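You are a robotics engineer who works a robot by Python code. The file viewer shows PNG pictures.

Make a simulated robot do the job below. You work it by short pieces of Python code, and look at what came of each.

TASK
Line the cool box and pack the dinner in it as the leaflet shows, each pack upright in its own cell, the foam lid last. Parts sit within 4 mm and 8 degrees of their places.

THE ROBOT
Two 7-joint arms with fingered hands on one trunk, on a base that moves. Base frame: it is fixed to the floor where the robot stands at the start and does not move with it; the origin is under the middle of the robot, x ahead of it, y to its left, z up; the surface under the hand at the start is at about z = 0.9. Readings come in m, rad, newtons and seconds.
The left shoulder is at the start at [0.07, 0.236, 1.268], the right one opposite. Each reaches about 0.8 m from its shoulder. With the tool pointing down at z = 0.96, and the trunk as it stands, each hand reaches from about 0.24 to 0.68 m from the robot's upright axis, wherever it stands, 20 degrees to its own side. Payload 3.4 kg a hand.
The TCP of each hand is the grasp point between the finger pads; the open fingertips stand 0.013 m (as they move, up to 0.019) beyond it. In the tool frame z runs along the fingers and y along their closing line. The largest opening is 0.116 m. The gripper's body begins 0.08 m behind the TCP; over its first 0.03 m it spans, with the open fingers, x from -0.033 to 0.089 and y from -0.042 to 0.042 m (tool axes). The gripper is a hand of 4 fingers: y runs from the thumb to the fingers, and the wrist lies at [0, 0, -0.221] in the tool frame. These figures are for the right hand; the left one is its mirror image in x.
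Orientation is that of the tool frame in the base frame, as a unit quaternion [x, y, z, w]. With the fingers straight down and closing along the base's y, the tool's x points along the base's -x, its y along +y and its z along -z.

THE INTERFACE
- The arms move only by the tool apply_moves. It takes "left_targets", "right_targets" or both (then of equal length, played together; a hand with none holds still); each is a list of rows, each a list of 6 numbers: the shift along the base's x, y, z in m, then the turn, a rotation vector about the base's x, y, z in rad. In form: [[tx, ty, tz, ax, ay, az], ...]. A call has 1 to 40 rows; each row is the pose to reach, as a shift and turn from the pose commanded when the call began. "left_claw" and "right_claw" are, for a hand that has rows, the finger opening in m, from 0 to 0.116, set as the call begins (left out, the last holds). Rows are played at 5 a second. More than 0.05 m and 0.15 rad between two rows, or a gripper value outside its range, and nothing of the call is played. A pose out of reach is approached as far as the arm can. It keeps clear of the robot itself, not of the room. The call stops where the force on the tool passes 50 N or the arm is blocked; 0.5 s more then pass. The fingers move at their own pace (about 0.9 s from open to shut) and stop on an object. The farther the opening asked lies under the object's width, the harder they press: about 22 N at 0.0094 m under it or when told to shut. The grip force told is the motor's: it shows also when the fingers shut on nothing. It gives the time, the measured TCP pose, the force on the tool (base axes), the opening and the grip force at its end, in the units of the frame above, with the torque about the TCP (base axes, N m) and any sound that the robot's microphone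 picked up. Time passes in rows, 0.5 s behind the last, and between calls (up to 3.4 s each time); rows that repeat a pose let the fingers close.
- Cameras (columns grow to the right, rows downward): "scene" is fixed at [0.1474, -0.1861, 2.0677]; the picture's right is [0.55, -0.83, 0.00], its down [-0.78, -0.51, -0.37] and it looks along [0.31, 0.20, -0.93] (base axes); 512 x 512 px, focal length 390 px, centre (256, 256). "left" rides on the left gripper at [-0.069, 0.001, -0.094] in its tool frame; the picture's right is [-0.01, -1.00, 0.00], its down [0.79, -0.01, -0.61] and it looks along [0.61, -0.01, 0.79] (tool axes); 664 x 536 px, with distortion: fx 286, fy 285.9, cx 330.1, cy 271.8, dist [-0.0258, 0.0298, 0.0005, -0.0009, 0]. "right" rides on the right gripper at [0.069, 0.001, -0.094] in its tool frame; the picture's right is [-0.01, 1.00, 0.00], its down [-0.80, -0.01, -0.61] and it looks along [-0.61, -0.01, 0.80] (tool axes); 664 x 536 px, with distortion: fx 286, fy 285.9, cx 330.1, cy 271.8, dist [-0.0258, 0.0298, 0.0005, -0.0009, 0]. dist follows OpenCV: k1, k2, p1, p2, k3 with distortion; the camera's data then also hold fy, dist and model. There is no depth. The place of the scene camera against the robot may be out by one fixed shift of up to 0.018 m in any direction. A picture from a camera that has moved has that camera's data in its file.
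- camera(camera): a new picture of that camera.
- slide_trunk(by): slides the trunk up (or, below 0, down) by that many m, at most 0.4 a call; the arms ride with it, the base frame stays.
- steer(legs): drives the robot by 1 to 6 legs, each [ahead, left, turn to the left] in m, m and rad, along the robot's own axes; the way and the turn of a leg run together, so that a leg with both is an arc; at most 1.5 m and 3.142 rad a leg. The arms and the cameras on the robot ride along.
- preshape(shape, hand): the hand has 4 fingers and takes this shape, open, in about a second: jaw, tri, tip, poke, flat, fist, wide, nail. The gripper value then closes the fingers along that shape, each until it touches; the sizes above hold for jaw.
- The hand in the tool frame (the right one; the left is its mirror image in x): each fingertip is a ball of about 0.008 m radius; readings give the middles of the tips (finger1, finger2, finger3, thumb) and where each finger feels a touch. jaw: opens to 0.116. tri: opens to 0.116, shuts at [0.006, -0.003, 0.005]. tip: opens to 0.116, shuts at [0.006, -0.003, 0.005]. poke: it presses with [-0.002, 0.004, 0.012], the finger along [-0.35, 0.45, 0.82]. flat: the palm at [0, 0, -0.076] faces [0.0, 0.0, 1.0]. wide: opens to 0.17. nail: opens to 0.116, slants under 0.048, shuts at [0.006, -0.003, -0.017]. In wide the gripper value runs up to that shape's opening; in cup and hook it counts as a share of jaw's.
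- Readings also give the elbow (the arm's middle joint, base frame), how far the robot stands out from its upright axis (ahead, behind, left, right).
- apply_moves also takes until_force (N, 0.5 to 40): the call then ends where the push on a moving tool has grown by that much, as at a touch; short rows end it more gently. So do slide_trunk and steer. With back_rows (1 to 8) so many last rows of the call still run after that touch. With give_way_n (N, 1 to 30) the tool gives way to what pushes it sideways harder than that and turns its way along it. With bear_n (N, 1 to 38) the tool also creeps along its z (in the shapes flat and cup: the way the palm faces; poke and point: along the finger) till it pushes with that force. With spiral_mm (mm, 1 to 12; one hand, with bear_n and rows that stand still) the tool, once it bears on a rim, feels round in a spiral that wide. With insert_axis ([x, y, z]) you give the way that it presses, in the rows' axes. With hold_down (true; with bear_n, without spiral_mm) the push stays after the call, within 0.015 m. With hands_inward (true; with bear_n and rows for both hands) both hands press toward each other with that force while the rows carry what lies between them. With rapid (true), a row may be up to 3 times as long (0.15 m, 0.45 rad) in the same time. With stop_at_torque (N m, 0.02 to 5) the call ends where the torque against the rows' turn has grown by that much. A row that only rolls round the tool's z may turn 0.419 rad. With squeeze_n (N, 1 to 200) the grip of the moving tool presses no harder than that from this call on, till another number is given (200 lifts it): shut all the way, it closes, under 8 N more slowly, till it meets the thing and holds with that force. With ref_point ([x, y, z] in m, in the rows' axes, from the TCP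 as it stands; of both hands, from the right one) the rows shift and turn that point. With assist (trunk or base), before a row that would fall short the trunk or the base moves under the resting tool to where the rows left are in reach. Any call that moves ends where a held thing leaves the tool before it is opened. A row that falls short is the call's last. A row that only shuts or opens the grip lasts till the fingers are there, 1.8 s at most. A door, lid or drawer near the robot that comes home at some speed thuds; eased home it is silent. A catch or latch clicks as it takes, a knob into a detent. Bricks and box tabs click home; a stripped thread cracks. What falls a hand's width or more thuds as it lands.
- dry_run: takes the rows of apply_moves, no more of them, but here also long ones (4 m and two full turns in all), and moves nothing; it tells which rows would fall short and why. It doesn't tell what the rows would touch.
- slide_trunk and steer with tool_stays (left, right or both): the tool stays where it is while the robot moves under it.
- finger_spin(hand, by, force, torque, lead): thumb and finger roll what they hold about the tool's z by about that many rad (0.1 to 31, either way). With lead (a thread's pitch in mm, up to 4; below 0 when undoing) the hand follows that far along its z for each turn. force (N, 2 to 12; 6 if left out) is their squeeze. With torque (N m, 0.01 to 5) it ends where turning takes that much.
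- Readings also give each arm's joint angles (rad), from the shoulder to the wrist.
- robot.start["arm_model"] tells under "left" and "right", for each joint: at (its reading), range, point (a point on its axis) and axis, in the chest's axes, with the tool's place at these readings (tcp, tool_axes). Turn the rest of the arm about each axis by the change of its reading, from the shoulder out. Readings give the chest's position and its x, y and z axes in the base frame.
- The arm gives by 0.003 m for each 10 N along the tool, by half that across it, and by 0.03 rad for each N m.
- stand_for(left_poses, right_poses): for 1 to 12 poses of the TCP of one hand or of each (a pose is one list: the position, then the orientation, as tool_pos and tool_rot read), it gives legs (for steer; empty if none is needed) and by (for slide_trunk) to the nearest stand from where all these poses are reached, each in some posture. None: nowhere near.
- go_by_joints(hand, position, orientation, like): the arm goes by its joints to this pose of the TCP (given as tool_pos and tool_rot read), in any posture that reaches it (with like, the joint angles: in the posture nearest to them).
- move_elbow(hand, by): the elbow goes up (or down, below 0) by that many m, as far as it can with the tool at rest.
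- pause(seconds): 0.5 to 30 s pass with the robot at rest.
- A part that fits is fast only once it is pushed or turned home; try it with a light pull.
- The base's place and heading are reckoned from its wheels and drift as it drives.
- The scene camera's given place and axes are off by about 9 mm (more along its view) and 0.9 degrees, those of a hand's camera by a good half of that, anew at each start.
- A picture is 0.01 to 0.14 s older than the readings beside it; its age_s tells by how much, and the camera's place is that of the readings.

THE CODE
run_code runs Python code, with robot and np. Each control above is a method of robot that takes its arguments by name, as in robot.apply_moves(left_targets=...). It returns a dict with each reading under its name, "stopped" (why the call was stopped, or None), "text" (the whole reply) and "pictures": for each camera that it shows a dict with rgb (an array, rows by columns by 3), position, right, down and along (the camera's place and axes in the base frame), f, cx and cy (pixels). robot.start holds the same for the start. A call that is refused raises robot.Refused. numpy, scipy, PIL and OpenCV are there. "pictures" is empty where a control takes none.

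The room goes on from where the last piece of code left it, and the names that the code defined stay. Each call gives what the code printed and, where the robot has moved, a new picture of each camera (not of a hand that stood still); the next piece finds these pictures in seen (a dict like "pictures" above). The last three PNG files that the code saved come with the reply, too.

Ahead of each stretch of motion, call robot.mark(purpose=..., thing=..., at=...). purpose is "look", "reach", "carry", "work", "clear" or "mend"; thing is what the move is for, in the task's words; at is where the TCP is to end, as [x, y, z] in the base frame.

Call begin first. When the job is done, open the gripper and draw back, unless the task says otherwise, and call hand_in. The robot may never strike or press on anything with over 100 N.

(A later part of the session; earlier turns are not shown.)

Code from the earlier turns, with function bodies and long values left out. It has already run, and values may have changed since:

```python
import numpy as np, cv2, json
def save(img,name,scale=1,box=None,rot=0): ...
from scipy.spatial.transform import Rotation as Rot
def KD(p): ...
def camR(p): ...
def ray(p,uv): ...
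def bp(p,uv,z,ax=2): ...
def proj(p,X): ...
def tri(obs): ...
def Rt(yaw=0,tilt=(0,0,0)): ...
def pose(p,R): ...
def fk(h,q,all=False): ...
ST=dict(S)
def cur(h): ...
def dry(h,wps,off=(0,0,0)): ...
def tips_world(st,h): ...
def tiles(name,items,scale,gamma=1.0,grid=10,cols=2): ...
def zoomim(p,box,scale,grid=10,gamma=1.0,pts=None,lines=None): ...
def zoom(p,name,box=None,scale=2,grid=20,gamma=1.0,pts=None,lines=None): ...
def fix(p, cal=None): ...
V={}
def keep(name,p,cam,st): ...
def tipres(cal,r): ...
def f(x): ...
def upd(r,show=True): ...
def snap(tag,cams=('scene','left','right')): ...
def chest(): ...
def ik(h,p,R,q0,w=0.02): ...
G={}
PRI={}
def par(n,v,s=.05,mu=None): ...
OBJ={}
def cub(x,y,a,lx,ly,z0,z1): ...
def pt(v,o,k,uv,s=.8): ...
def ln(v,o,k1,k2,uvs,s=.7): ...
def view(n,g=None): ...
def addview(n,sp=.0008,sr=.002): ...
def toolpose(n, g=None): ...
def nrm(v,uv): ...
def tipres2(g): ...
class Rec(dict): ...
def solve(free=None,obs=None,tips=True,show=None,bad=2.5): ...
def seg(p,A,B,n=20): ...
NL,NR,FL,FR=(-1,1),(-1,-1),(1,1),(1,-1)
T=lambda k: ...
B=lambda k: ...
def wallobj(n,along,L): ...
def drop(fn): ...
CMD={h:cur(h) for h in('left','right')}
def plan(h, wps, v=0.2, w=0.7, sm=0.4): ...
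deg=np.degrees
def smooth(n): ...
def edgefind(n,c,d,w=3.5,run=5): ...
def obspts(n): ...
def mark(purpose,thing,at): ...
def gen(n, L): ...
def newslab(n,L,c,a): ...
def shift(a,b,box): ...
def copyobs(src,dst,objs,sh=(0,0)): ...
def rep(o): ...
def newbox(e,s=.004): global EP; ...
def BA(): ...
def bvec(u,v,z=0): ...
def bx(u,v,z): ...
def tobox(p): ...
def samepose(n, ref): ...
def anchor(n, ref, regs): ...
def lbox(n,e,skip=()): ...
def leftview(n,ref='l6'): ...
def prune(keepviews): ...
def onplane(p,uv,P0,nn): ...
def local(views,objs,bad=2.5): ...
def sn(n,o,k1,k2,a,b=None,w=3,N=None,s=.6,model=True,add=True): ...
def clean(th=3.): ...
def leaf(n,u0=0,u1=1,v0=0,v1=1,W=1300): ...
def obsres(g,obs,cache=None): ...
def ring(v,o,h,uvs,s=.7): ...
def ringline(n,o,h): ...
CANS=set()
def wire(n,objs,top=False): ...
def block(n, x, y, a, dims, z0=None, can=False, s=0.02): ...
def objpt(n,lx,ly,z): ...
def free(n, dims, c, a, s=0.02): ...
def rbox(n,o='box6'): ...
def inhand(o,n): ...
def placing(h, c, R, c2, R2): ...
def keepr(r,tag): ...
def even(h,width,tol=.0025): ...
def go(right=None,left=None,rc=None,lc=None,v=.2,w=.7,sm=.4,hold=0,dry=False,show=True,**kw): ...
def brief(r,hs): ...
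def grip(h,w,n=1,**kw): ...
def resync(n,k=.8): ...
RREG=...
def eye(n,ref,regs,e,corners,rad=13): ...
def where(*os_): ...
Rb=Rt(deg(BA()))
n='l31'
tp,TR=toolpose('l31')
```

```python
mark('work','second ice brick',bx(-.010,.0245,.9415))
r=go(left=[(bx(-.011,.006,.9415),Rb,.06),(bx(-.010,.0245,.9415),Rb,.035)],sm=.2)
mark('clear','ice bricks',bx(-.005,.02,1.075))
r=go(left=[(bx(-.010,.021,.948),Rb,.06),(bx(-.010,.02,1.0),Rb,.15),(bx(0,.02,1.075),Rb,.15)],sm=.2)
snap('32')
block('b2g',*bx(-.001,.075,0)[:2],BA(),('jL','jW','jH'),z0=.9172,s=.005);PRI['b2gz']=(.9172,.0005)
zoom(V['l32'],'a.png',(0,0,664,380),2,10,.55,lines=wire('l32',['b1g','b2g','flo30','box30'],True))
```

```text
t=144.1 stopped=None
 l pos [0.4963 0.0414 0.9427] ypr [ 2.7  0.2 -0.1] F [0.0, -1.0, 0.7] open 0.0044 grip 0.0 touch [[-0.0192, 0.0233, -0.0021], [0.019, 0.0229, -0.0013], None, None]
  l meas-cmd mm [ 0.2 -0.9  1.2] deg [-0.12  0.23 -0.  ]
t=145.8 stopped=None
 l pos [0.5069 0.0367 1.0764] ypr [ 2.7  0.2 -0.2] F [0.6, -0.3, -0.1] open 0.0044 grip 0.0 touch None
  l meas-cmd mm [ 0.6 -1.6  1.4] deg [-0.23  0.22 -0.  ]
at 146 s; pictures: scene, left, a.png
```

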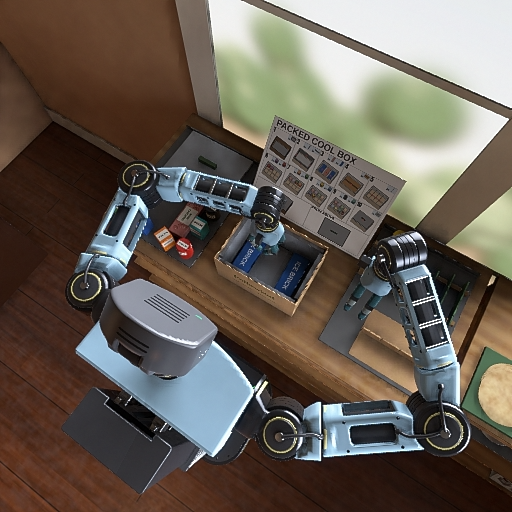

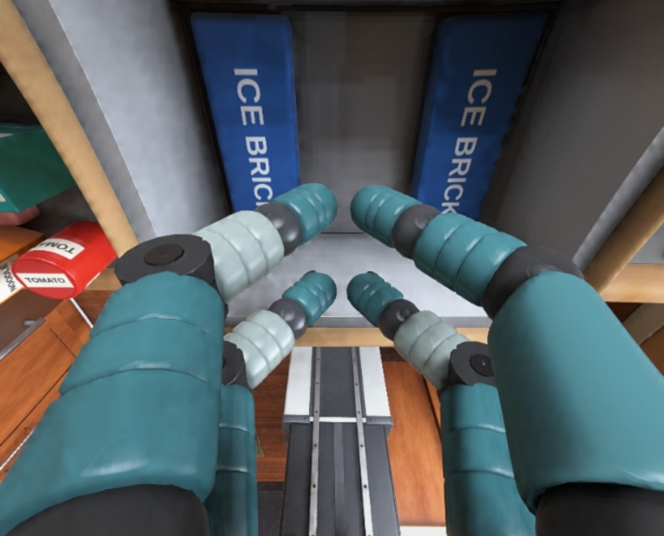

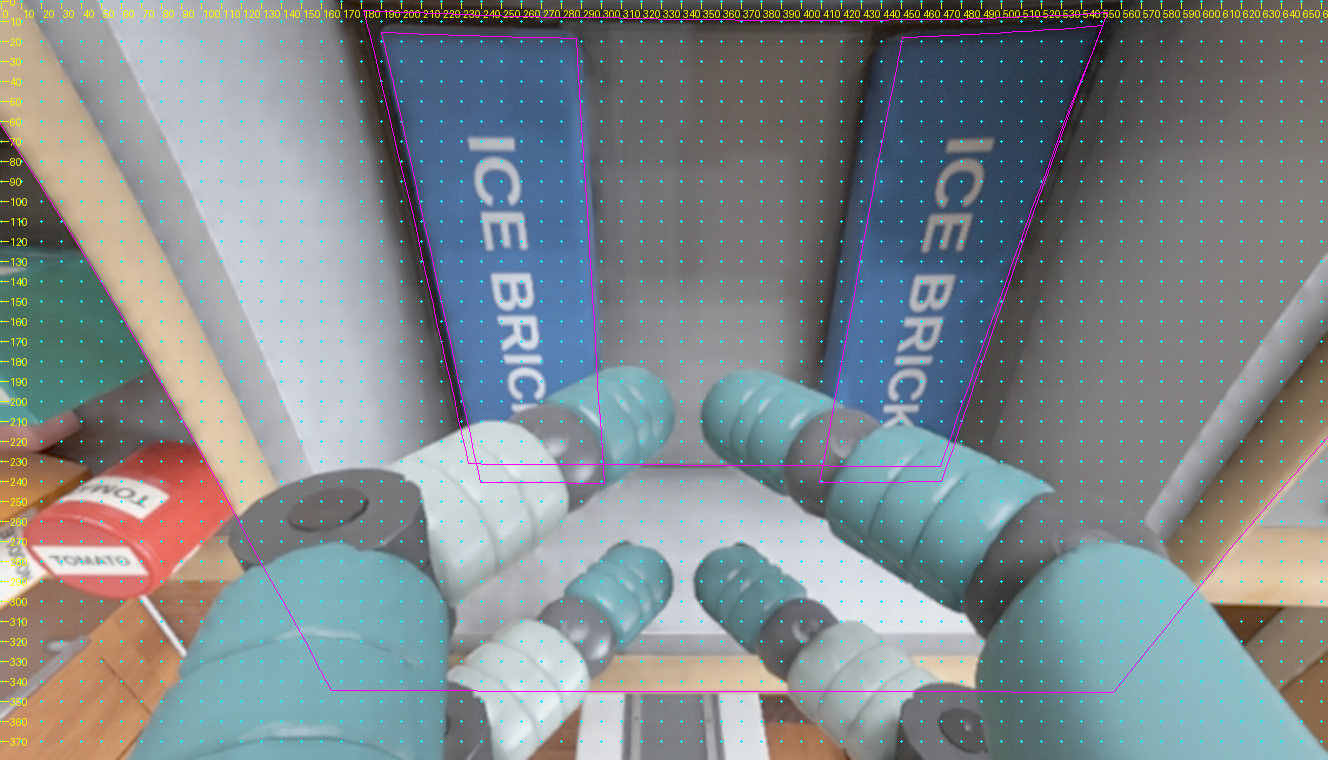

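```python
n='l32'
sn(n,'b2g',T(NL),T(FL),(193,25),(230,200),w=3);sn(n,'b2g',B(NR),B(FR),(292,35),(301,175),model=False,w=2);sn(n,'b2g',T(FL),T(FR),(205,13),(280,15.5),model=False,w=2.5)
sn(n,'b1g',T(NR),T(FR),(545,25),(482,205),w=3);sn(n,'b1g',B(NL),B(FL),(435,35),(410,180),model=False,w=2);sn(n,'b1g',T(FL),T(FR),(455,15),(540,11.5),model=False,w=2.5)
sn(n,'box30',T(NL),T(FL),(10,78),(95,215),w=3);sn(n,'box30',T(NR),T(FR),(655,228),(605,287),w=3);sn(n,'box30',T(NL),T(NR),(305,346),(385,346),w=3);sn(n,'flo30',T(NL),T(NR),(325,232),(360,232),w=2)
local(['l32','l31','r31'],['b1g','b2g']);where('b1g','b2g');resync('l32',.5)
Rk=Rt(deg(G['cka'])+1.0);ph=objpt('ck',.0255,.031,.9375)
mark('reach','raw chicken',ph)
go(left=[(objpt('ck',.0255,-.05,1.07),Rk,.2),(ph+[0,0,.07],Rk,.15),(ph+[0,0,.055],Rk,.08)],lc=.116)
snap('33');print(ST['left_fingertips'],ST['left_opening'])
zoom(V['l33'],'a.png',None,2,20,.6,lines=wire('l33',['ck','che','bea','noo','tom','cre']))
```

```text
rms 0.75 n 26
b1gx=0.5127(0.3) b1gy=-0.0564(0.2) b1ga=0.0656(3.5) b1gz=0.9171(0.3) b2gx=0.5051(0.4) b2gy=0.0938(0.3) b2ga=0.0497(4.8) b2gz=0.9172(0.5)
b1g [  1.8 -74.9] yaw 1.01
b2g [ 1.5 75.5] yaw 0.1
resync left [ 0.7 -1.4  0.6] [-0.19 -0.02  0.27]
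t=149.5 stopped=None
 l pos [0.5253 0.3721 0.991 ] ypr [4.1 0.2 0. ] F [0.4, 0.8, -0.3] open 0.1156 grip 0.1 touch None
  l meas-cmd mm [-0.5  1.2 -1.5] deg [-0.01  0.23 -0.3 ]
[[-0.0189, 0.0662, 0.0051], [0.0189, 0.0666, 0.0055], [0.0186, -0.0666, 0.0042], [-0.0181, -0.0663, 0.0054]] 0.1156
at 150 s; pictures: scene, left, a.png
```

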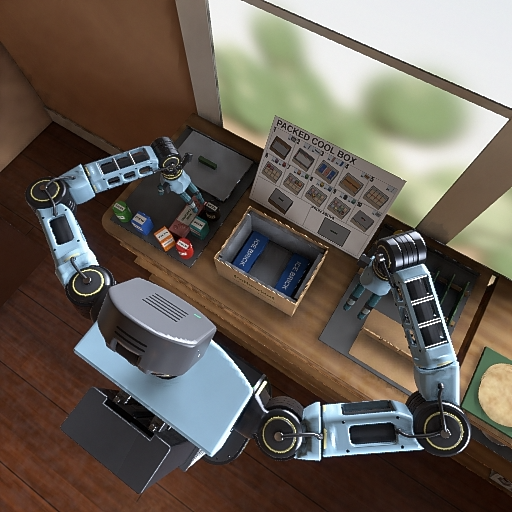

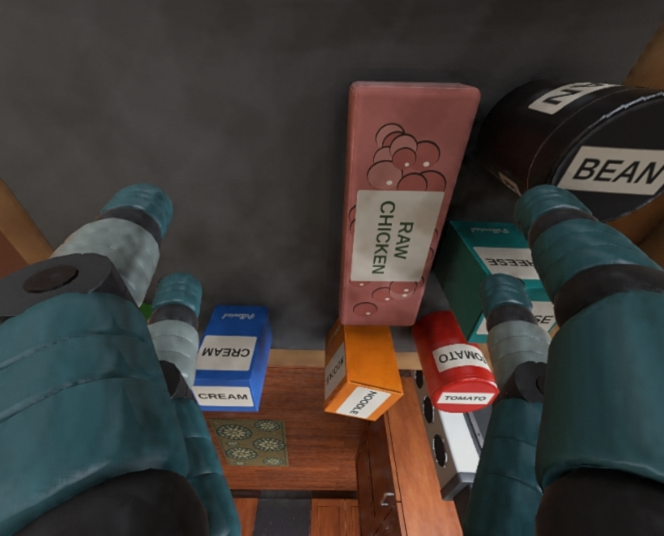

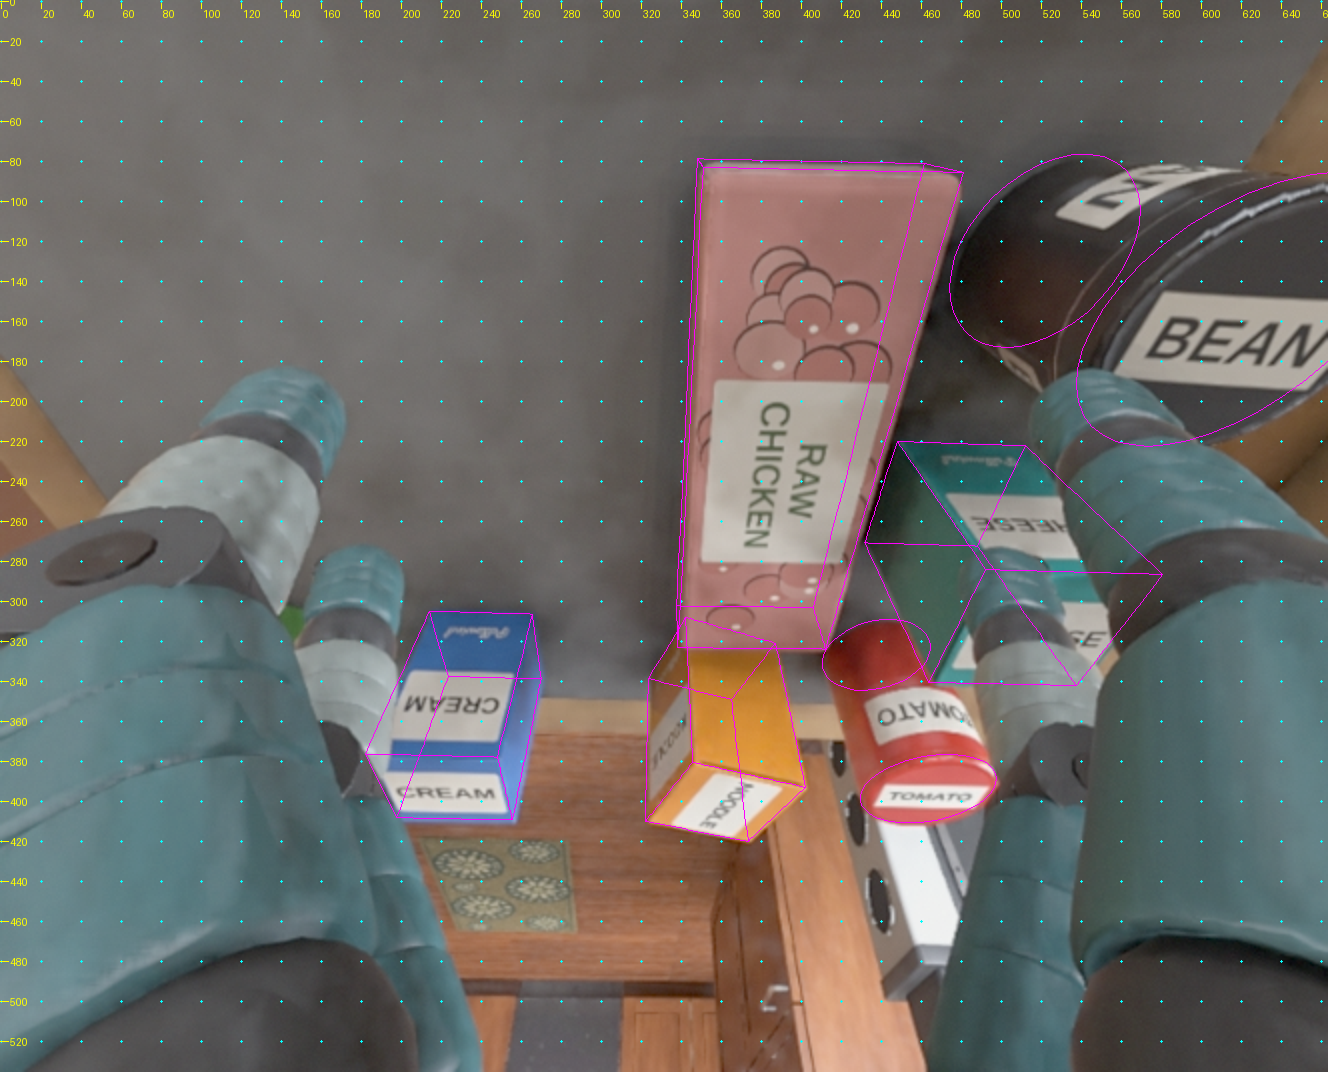

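```python
n='l33'
def snring(n,o,h,uvs,w=3,s=.7):
    C=np.array(proj(view(n),[OBJ[o](G)((np.cos(a),np.sin(a),h)) for a in np.linspace(0,2*np.pi,400)]));out=[]
    for c in np.array(uvs,float):
        i=min(np.argmin(np.linalg.norm(C-c,axis=1)),len(C)-2);d=C[i+1]-C[i];d/=np.linalg.norm(d)
        q,g=edgefind(n,c,d,w,run=2)
        if q is not None and g>2: out.append(q)
    if out: ring(n,o,h,out,s)
sn(n,'ck',T(NL),T(FL),(348.5,100),(338.5,305),w=3);sn(n,'ck',T(NR),T(FR),(477,105),(417,312),w=3);sn(n,'ck',T(NL),T(NR),(348,324),(405,325),w=3)
sn(n,'che',B(FL),B(FR),(456,220),(505,222),w=2.5);sn(n,'che',B(FL),T(FL),(453,228),(480,267),w=2.5);sn(n,'che',B(NL),T(NL),(437,280),(460,333),w=2.5);sn(n,'che',T(NL),T(NR),(468,342),(484,342),w=2.5)
snring(n,'bea',0,[(477,140),(490,104),(520,82)]);snring(n,'bea',1,[(610,219),(640,203),(660,189),(655,91)],w=4)
for k,uv in[(T(NL),(323,411)),(T(NR),(374,421)),(T(FR),(403.5,393.5)),(T(FL),(346,381)),(B(NL),(324.5,339))]: pt(n,'noo',k,uv,1)
for k,uv in[(B(FL),(214.5,305.7)),(B(FR),(266,306)),(B(NR),(272,338)),(T(NR),(258,411.5)),(T(NL),(199,410.5))]: pt(n,'cre',k,uv,1)
snring(n,'tom',1,[(462,412.5),(433,403),(499,392),(485,408)]);snring(n,'tom',0,[(440,310),(412,328)])
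drop(lambda o:o[0]=='l21' and o[1]=='box6' and o[2]==T(NR))
solve(show=lambda n:n[:2] in('ck','kW','kL','kH','ch','cr','be','mt','zt','to','no','le') and '_' not in n)
tp,TR=toolpose(n);print(tp-CMD['left'][0]);resync(n)
def tock(p): return Rot.from_euler('z',-G['cka']).apply(np.array(p)-[G['ckx'],G['cky'],0])
tips=tp+np.array([[.019,-.0662,.005],[-.019,-.0662,.005]])@TR.T
print('tips',tock(tips)*1000);print('cheese corner',tock(OBJ['che'](G)(T(FL)))*1000,'bean',tock([G['beax'],G['beay'],0])*1000)
zoom(V[n],'a.png',(330,60,664,360),3.6,10,.5,lines=wire(n,['ck','che','bea']),pts=obspts(n))
```

```text
rms 0.74 n 415
left0=-0.0039(0.2) left1=0.0010(0.2) left2=0.0138(0.2) left3=-0.0077(0.6) left4=-0.0015(0.7) left5=0.0015(0.6) zt=0.9002(0.6) mt=0.0093(0.6) ch=0.0040(0.2) kW=0.0560(0.3) kL=0.1497(0.4) kH=0.0220(0.4) ckx=0.5020(0.3) cky=0.3385(0.3) cka=0.0618(2.2) chW=0.0420(0.4) chL=0.0416(0.3) chH=0.0639(0.3) crW=0.0418(0.4) crL=0.0410(0.5) crH=0.0644(0.5) noW=0.0419(0.5) noL=0.0420(0.4) noH=0.0645(0.4) toD=0.0460(0.3) toH=0.0617(0.4) beD=0.0450(0.4) beH=0.0611(0.4) chex=0.4848(0.3) chey=0.2749(0.3) chea=0.0458(5.2) crex=0.3955(0.5) crey=0.4391(0.4) crea=0.0443(7.9) noox=0.3934(0.4) nooy=0.3435(0.4) nooa=-0.3071(7.5) tomx=0.4015(0.3) tomy=0.2717(0.3) beax=0.5591(0.3) beay=0.2771(0.4)
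[ 0.0005  0.0004 -0.0019]
resync left [ 0.5  0.4 -1.9] [-0.02  0.26 -0.19]
tips [[  8.1263 -35.2035 985.7135]
 [ 46.1231 -34.7432 985.5429]]
cheese corner [  0.0567 -41.7277 973.4065] bean [ 53.2423 -64.7912   0.    ]
at 150 s; pictures: a.png
```

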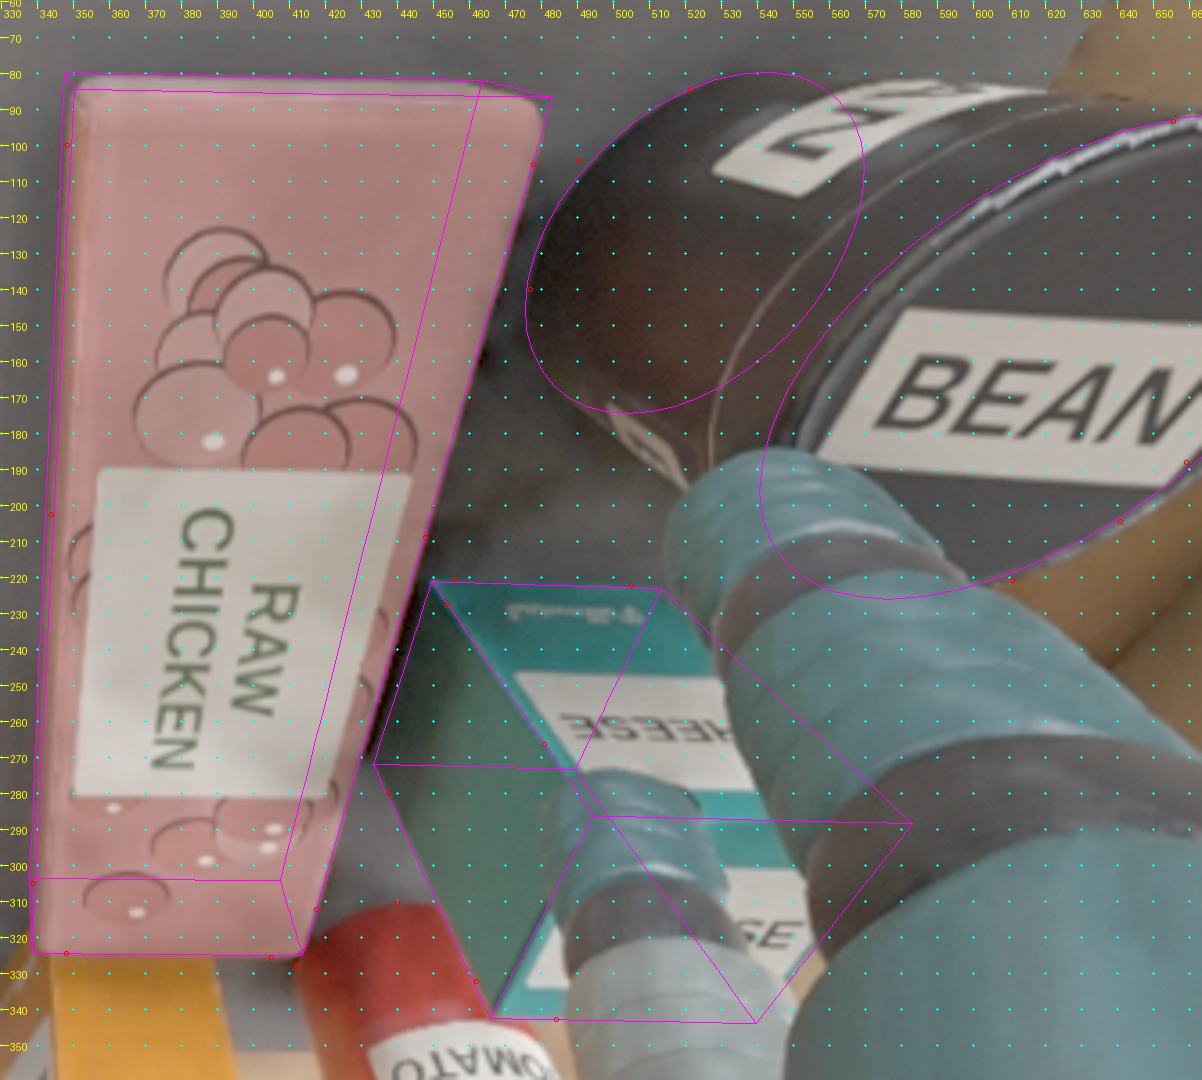

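```python
p0,R0=CMD['left'];ex=np.array([np.cos(G['cka']),np.sin(G['cka']),0]);ey=np.array([-ex[1],ex[0],0])
p1=p0-.002*ex;p1[2]=.9378
mark('reach','raw chicken',p1)
go(left=[(p1+[0,0,.047],R0,.05),(p1+[0,0,.012],R0,.05)],sm=.2)
r=go(left=[(p1,R0,.02)],sm=.2,until_force=2.5)
p1=CMD['left'][0].copy()
mark('work','raw chicken',p1+.031*ey)
r=go(left=[(p1+.031*ey,R0,.035)],sm=.2)
snap('34',('scene','left'))
block('ck2',*objpt('ck',0,.029,0)[:2],G['cka']+.03,('kL','kW','kH'),s=.01)
zoom(V['l34'],'a.png',None,2,20,.5,lines=wire('l34',['ck2','che','bea','noo','tom','cre']))
```

```text
t=151.2 stopped=None
 l pos [0.5239 0.3714 0.9495] ypr [4.1 0.2 0. ] F [-0.9, 0.1, 0.7] open 0.1156 grip 0.1 touch None
  l meas-cmd mm [-0.3  0.3 -0.3] deg [ 0.    0.08 -0.18]
t=153.0 stopped=None
 l pos [0.5236 0.3709 0.9389] ypr [4.1 0.2 0. ] F [-0.7, 0.0, 0.1] open 0.1156 grip 0.1 touch [None, None, None, [-0.0182, -0.0581, 0.0043]]
  l meas-cmd mm [-0.6 -0.2  1.1] deg [ 0.    0.08 -0.18]
t=154.9 stopped=None
 l pos [0.5208 0.4034 0.9369] ypr [4.1 0.2 0. ] F [0.9, -1.5, 0.5] open 0.1151 grip 0.2 touch [None, None, [0.0189, -0.058, 0.0044], None]
  l meas-cmd mm [-1.5  1.4 -0.9] deg [ 0.    0.08 -0.18]
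at 155 s; pictures: scene, left, a.png
```

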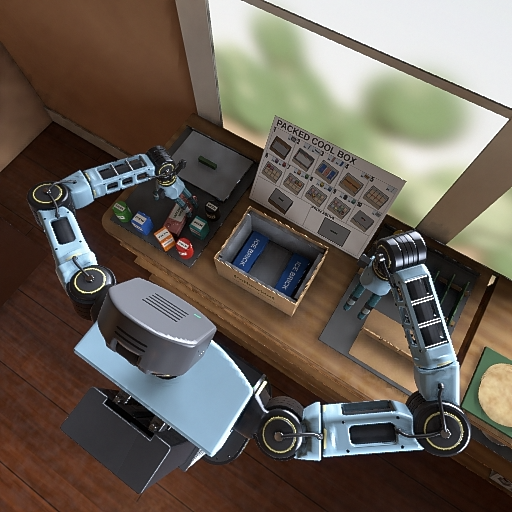

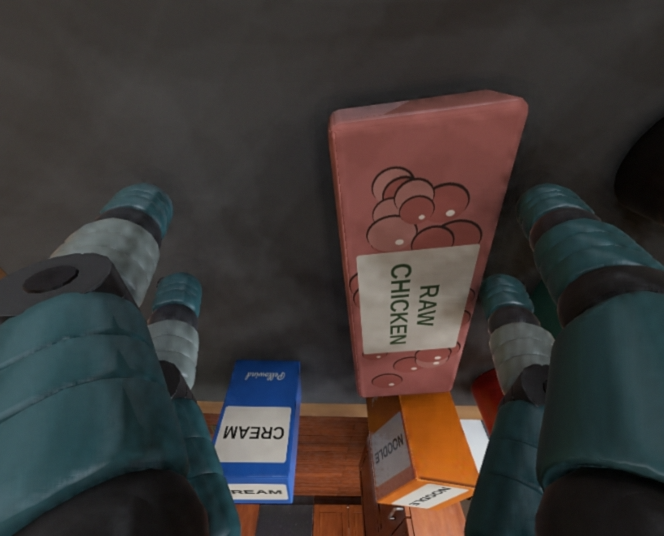

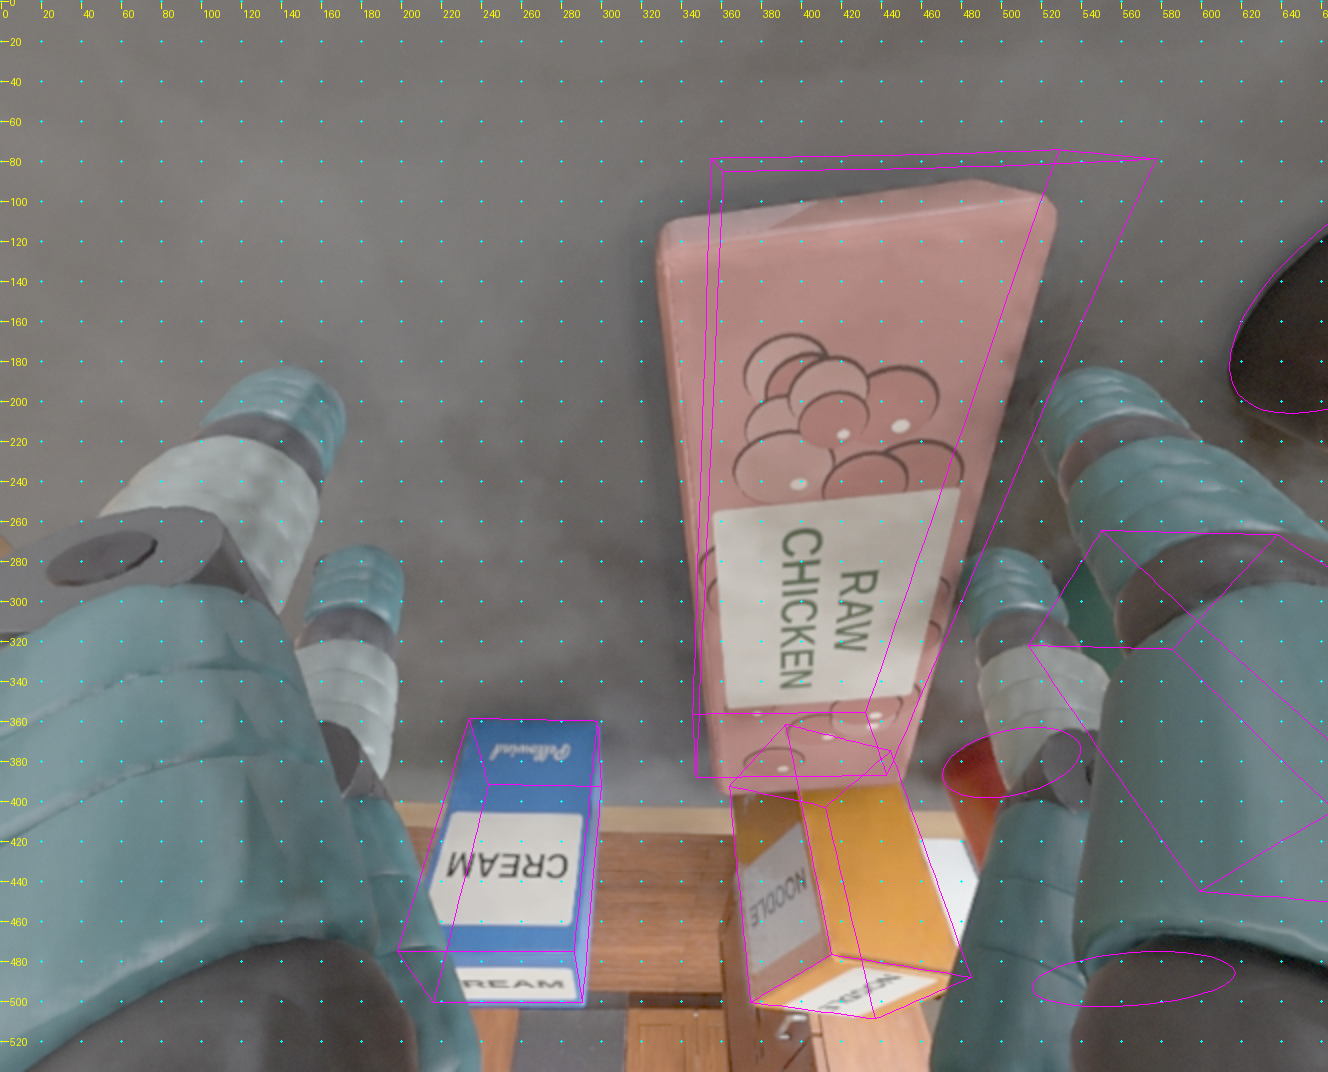

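```python
n='l34';G['ck2a']=G['cka']+.14;PRI['ck2a']=(G['ck2a'],.2)
sn(n,'ck2',T(NL),T(FL),(328.5,145),(355,380),model=False,w=3);sn(n,'ck2',T(NR),T(FR),(524,125),(456,378),model=False,w=3);sn(n,'ck2',T(NL),T(NR),(370,396),(442,392),model=False,w=3);sn(n,'ck2',B(FL),B(FR),(345,108),(475,89.5),model=False,w=3)
for k,uv in[(B(FL),(235,360)),(B(FR),(300,361)),(T(NR),(292.5,503))]: pt(n,'cre',k,uv,1)
for k,uv in[(T(FL),(415,479)),(T(NL),(376.5,503))]: pt(n,'noo',k,uv,1)
snring(n,'bea',0,[(615.5,182),(630,143),(645,206)])
local([n],['ck2']);resync(n,.6)
def finger(yt):
    # joints (y,z) of one finger for a tip at y=yt, in the tool frame
    M=np.array([.027,-.078]);Tp=np.array([yt,.0048]);d=np.linalg.norm(Tp-M);e=(Tp-M)/d;nn=np.array([e[1],-e[0]]);L1,L2=.047,.046
    a=(L1**2-L2**2+d*d)/(2*d);Pp=M+a*e+np.sqrt(max(L1**2-a*a,0))*nn+np.array([.001,0]);Dp=Tp+(Pp-Tp)*.39
    return M,Pp,Dp,Tp
def handpts(h,p,R,yp,ym):
    out=[];sx=1 if h=='right' else -1
    for s,yt in((1,yp),(-1,ym)):
        M,Pp,Dp,Tp=finger(yt)
        for x in(-.019,.019):
            for A,Bq,r in((Tp,Dp,.0079),(Dp,Pp,.0088),(Pp,M,.0097)):
                for t in np.linspace(0,1,8): q=A+t*(Bq-A);out.append([x,s*q[0],q[1],r])
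    for x in np.linspace(-.027,.027,5):
        for y in np.linspace(-.036,.036,5): out.append([x,y,-.083,.006])
    for x in(.06,.083):
        for y in(-.02,0,.02): out.append([sx*x,y,-.086,.006])
    out=np.array(out);return np.array(p)+R.apply(out[:,:3]),out[:,3]
def sdf(o,X):
    f=OBJ[o](G) if isinstance(o,str) else o
    c=f((0,0,.5));A=np.array([f((1,0,.5))-c,f((0,1,.5))-c,f((0,0,1))-c]);hw=np.linalg.norm(A,axis=1);L=(X-c)@(A/hw[:,None]).T
    q=np.c_[np.hypot(L[:,0],L[:,1])-hw[0],np.abs(L[:,2])-hw[2]] if (o in CANS if isinstance(o,str) else getattr(o,'can',False)) else np.abs(L)-hw
    return np.linalg.norm(np.maximum(q,0),axis=1)+np.minimum(q.max(1),0)
def clear(h,p,R,yp,ym,objs):
    X,r=handpts(h,p,R,yp,ym);return {(o if isinstance(o,str) else o.name):round(float((sdf(o,X)-r).min()*1000),1) for o in objs}
for off in(-.017,-.012):
    pg=objpt('ck2',off,0,.9305);Rg=Rt(deg(G['ck2a']))
    print(off,clear('left',pg,Rg,.040,.040,['ck2','che','bea','noo','tom','cre']))
f=OBJ['ck2'](G);print(sdf('noo',np.array([f((-1,t,.5)) for t in np.linspace(-1,1,30)])).min())
zoom(V[n],'a.png',None,1.5,20,.5,lines=wire(n,['ck2','noo','cre']))
```

```text
rms 0.81 n 9
ck2x=0.4945(0.4) ck2y=0.3689(0.2) ck2a=0.1912(2.6)
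resync left [-2.5 -0.3 -0.5] [-0.04 -0.16 -0.17]
-0.017 {'ck2': 4.1, 'che': 3.6, 'bea': 32.8, 'noo': 44.7, 'tom': 44.7, 'cre': 22.4}
-0.012 {'ck2': 4.1, 'che': 4.4, 'bea': 29.5, 'noo': 48.0, 'tom': 49.5, 'cre': 27.2}
0.0008595128846064723
at 155 s; pictures: a.png
```

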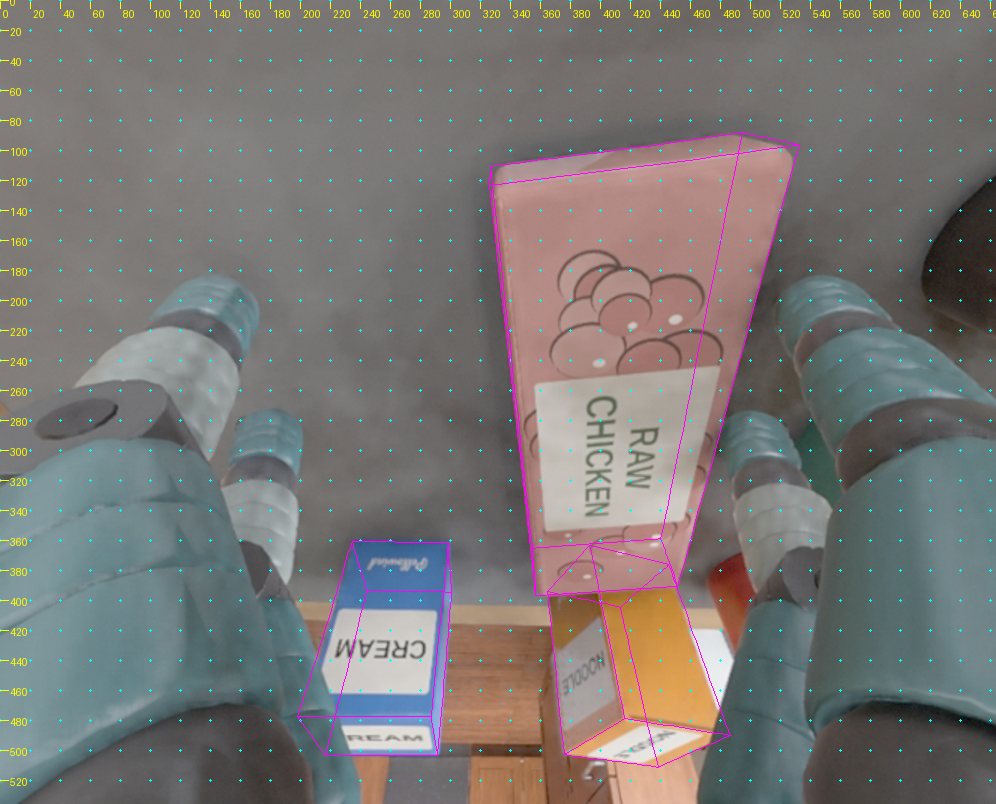

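```python
import inspect
snap('35')
zoom(V['l35'],'a.png',scale=1.5,grid=0);zoom(V['s35'],'b.png',scale=2,grid=0);zoom(V['r35'],'c.png',scale=1.5,grid=0)
```

```text
at 155 s; pictures: a.png, b.png, c.png
```

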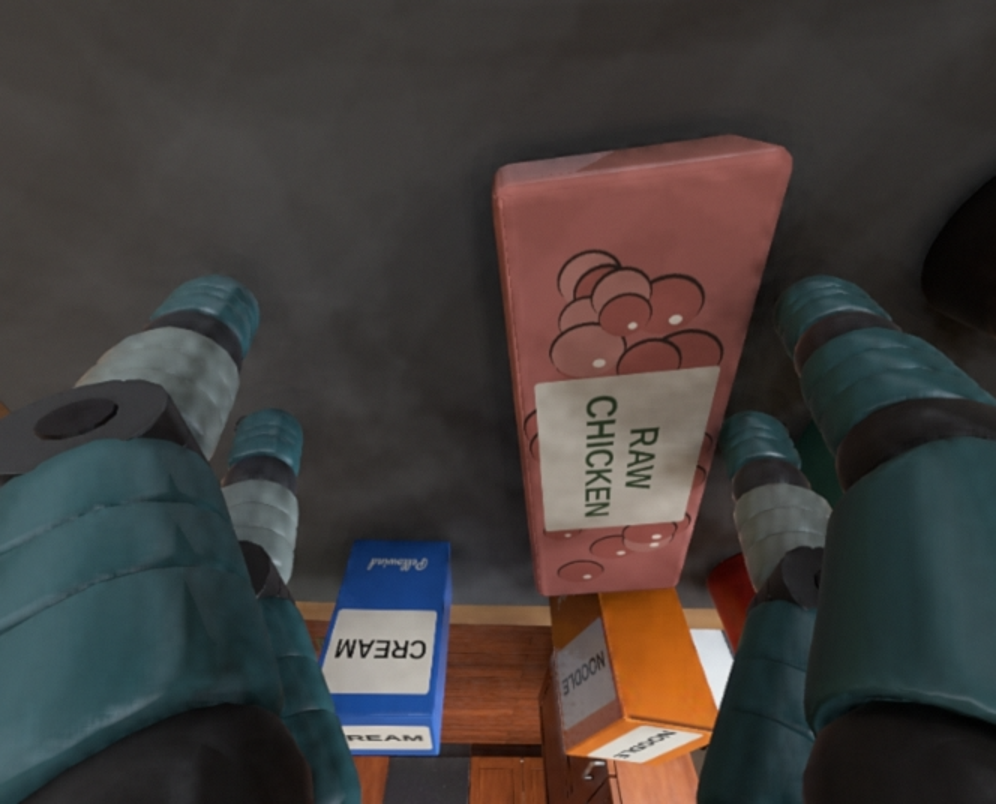

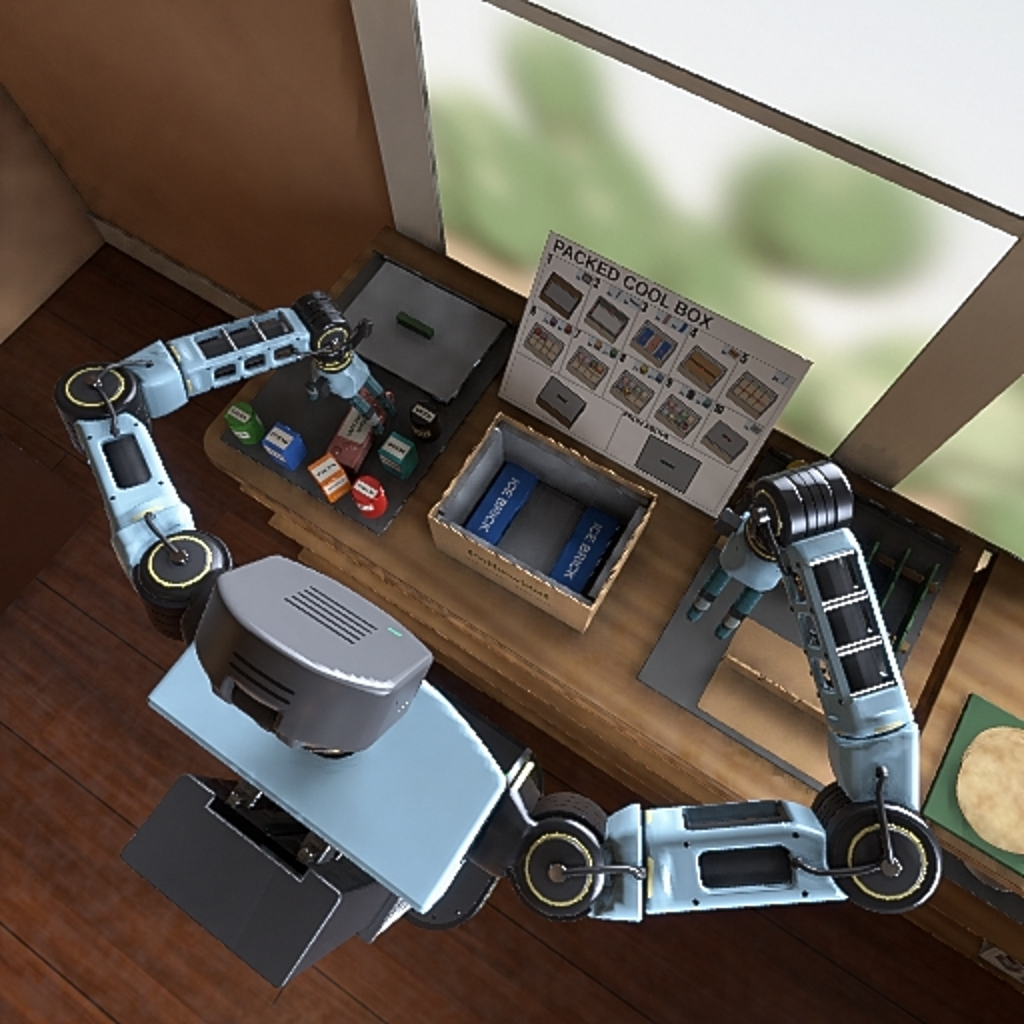

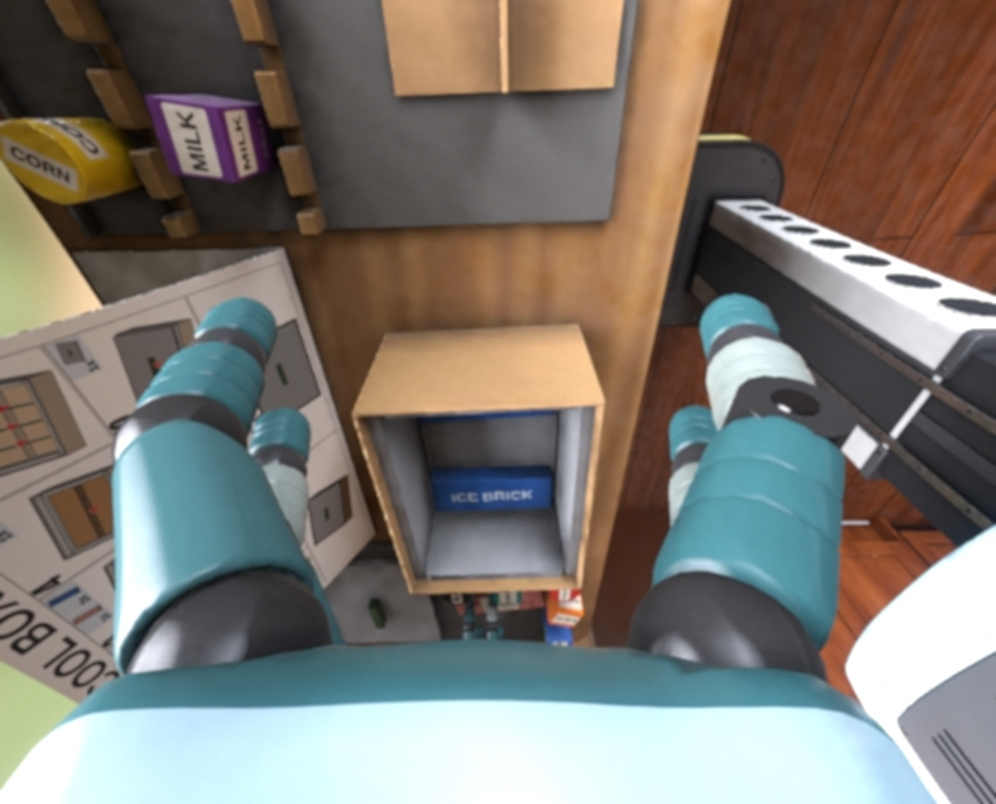

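```python
print({k:round(G[k],4) for k in G if k.startswith('ck')})
pg=objpt('ck2',-.017,0,.9305);Rg=Rt(deg(G['ck2a']))
p0,R0=CMD['left']
objs=['ck2','che','bea','noo','tom','cre']
p1=p0+[-.006,-.003,.018]
print('p1',clear('left',p1,R0,.066,.066,objs))
from scipy.spatial.transform import Slerp
sl=Slerp([0,1],Rot.concatenate([R0,Rg]))
p2=pg+[0,0,.022]
for t in np.linspace(0,1,6):
    for o in(.066,.04):
        print(round(t,1),o,clear('left',p1+t*(p2-p1),sl(t),o,o,objs))
for dz in(.022,.011,0): print(dz,clear('left',pg+[0,0,dz],Rg,.04,.04,objs))
```

```text
{'ckx': np.float64(0.502), 'cky': np.float64(0.3385), 'cka': np.float64(0.0618), 'ck2x': np.float64(0.4945), 'ck2y': np.float64(0.3689), 'ck2a': np.float64(0.1912)}
p1 {'ck2': 13.8, 'che': 27.0, 'bea': 30.4, 'noo': 74.0, 'tom': 85.0, 'cre': 67.3}
0.0 0.066 {'ck2': 13.8, 'che': 27.0, 'bea': 30.4, 'noo': 74.0, 'tom': 85.0, 'cre': 67.3}
0.0 0.04 {'ck2': 11.4, 'che': 41.4, 'bea': 45.3, 'noo': 70.9, 'tom': 91.7, 'cre': 67.7}
0.2 0.066 {'ck2': 16.4, 'che': 20.3, 'bea': 27.2, 'noo': 70.1, 'tom': 76.5, 'cre': 58.2}
0.2 0.04 {'ck2': 10.8, 'che': 35.1, 'bea': 41.9, 'noo': 65.1, 'tom': 82.8, 'cre': 58.9}
0.4 0.066 {'ck2': 20.0, 'che': 13.7, 'bea': 25.1, 'noo': 66.4, 'tom': 68.1, 'cre': 49.1}
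0.4 0.04 {'ck2': 10.1, 'che': 28.9, 'bea': 39.3, 'noo': 59.7, 'tom': 74.0, 'cre': 50.1}
0.6 0.066 {'ck2': 24.1, 'che': 7.1, 'bea': 24.3, 'noo': 62.7, 'tom': 59.8, 'cre': 40.0}
0.6 0.04 {'ck2': 9.6, 'che': 22.5, 'bea': 37.7, 'noo': 55.4, 'tom': 65.3, 'cre': 41.3}
0.8 0.066 {'ck2': 28.6, 'che': 0.6, 'bea': 24.9, 'noo': 59.1, 'tom': 51.8, 'cre': 30.9}
0.8 0.04 {'ck2': 10.1, 'che': 16.0, 'bea': 37.1, 'noo': 51.3, 'tom': 56.4, 'cre': 32.6}
1.0 0.066 {'ck2': 33.4, 'che': -6.0, 'bea': 26.7, 'noo': 55.3, 'tom': 43.8, 'cre': 21.8}
1.0 0.04 {'ck2': 12.3, 'che': 9.6, 'bea': 37.5, 'noo': 46.6, 'tom': 47.5, 'cre': 25.2}
0.022 {'ck2': 12.3, 'che': 9.6, 'bea': 37.5, 'noo': 46.6, 'tom': 47.5, 'cre': 25.2}
0.011 {'ck2': 5.2, 'che': 5.5, 'bea': 34.0, 'noo': 46.6, 'tom': 45.5, 'cre': 23.1}
0 {'ck2': 4.1, 'che': 3.6, 'bea': 32.8, 'noo': 44.7, 'tom': 44.7, 'cre': 22.4}
at 155 s; pictures: none, as the robot has not moved
```

```python
mark('reach','raw chicken',pg)
go(left=[(p1,R0)],v=.1,sm=.2)
go(left=[(pg+[0,0,.018],Rg,.06)],lc=.064,squeeze_n=200,sm=.3)
print(ST['left_opening'],ST.get('left_tips'))
snap('36',('left',))
addview('l36')
zoom(V['l36'],'a.png',scale=1.5,grid=0,lines=wire('l36',['ck2','che','noo','cre']))
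```

```text
t=155.8 stopped=None
 l pos [0.5137 0.3997 0.9564] ypr [4.1 0.2 0. ] F [-0.1, 0.1, 0.0] open 0.1159 grip 0.1 touch None
  l meas-cmd mm [-1.1  0.9  0.9] deg [ 0.03  0.17 -0.08]
t=157.6 stopped=None
 l pos [0.4769 0.3673 0.9496] ypr [11.   0.1  0.2] F [0.8, -0.6, -1.2] open 0.0630 grip 0.1 touch None
  l meas-cmd mm [-0.9  1.6  1.1] deg [0.22 0.14 0.07]
0.063 None
at 158 s; pictures: scene, left, a.png
```

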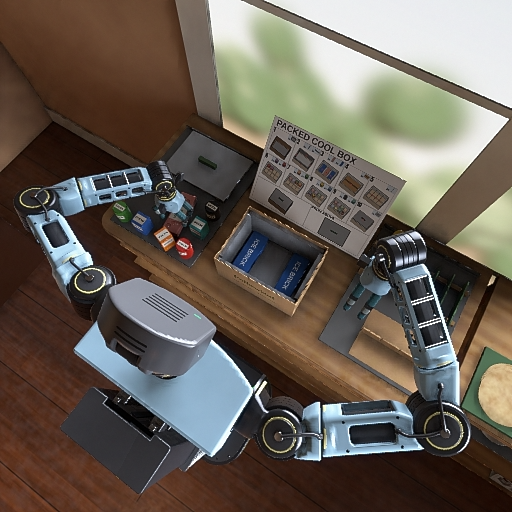

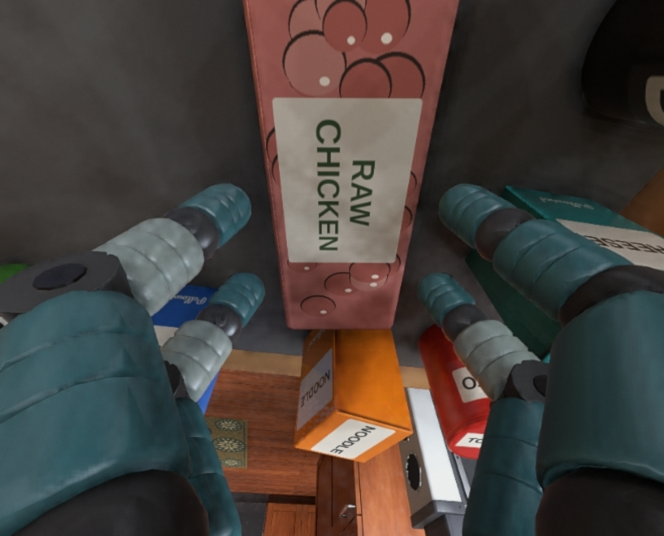

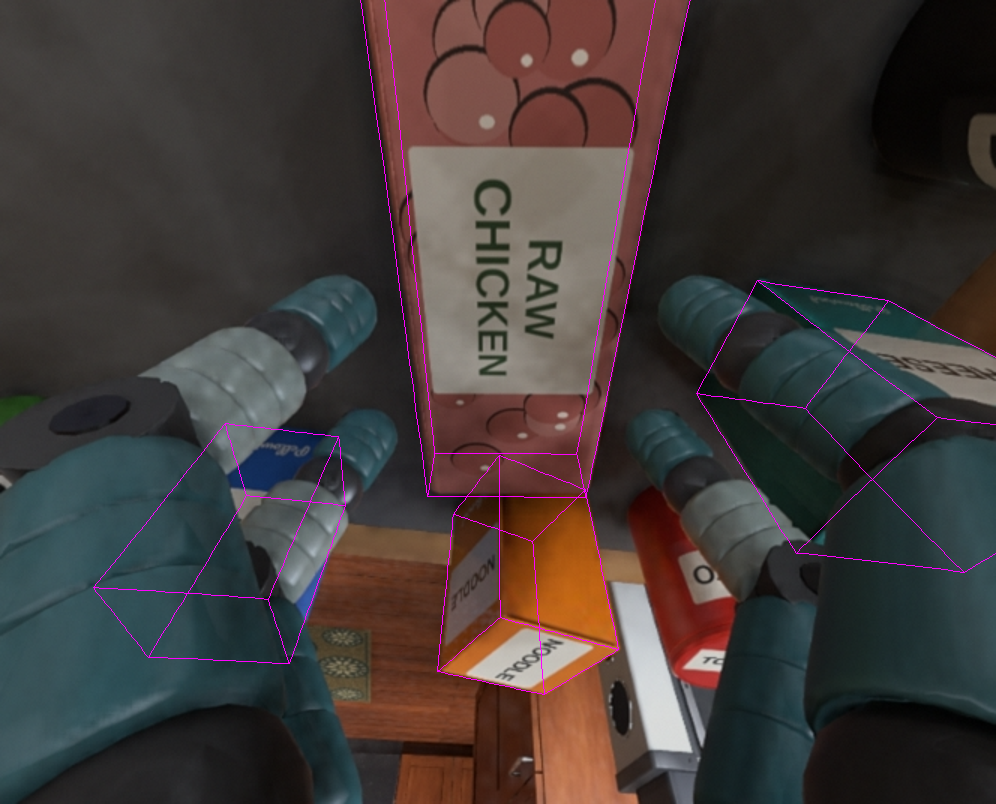

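```python
go(left=[(pg+[0,0,-.0005],Rg,.05)],sm=.2)
grip('left',0.0,squeeze_n=15)
ok=even('left',.056)
snap('37',('left',))
addview('l37')
zoom(V['l37'],'a.png',scale=1.5,grid=0,lines=wire('l37',['ck2','che','noo']))
```

```text
t=158.7 stopped=None
 l pos [0.4777 0.3665 0.93  ] ypr [11.   0.1  0.2] F [0.3, 0.1, 0.7] open 0.0634 grip 0.2 touch None
  l meas-cmd mm [-0.1  0.8 -0. ] deg [0.22 0.14 0.07]
t=159.7 stopped=None
 l pos [0.4776 0.3668 0.9297] ypr [11.   0.1  0.2] F [-0.11, -0.53, 0.08] open 0.0511 grip 14.9 touch [[-0.0183, 0.0276, 0.0048], [0.019, 0.0281, 0.0045], [0.0193, -0.0279, 0.0049], [-0.019, -0.0283, 0.0046]]
even grip: True
at 160 s; pictures: scene, left, a.png
```

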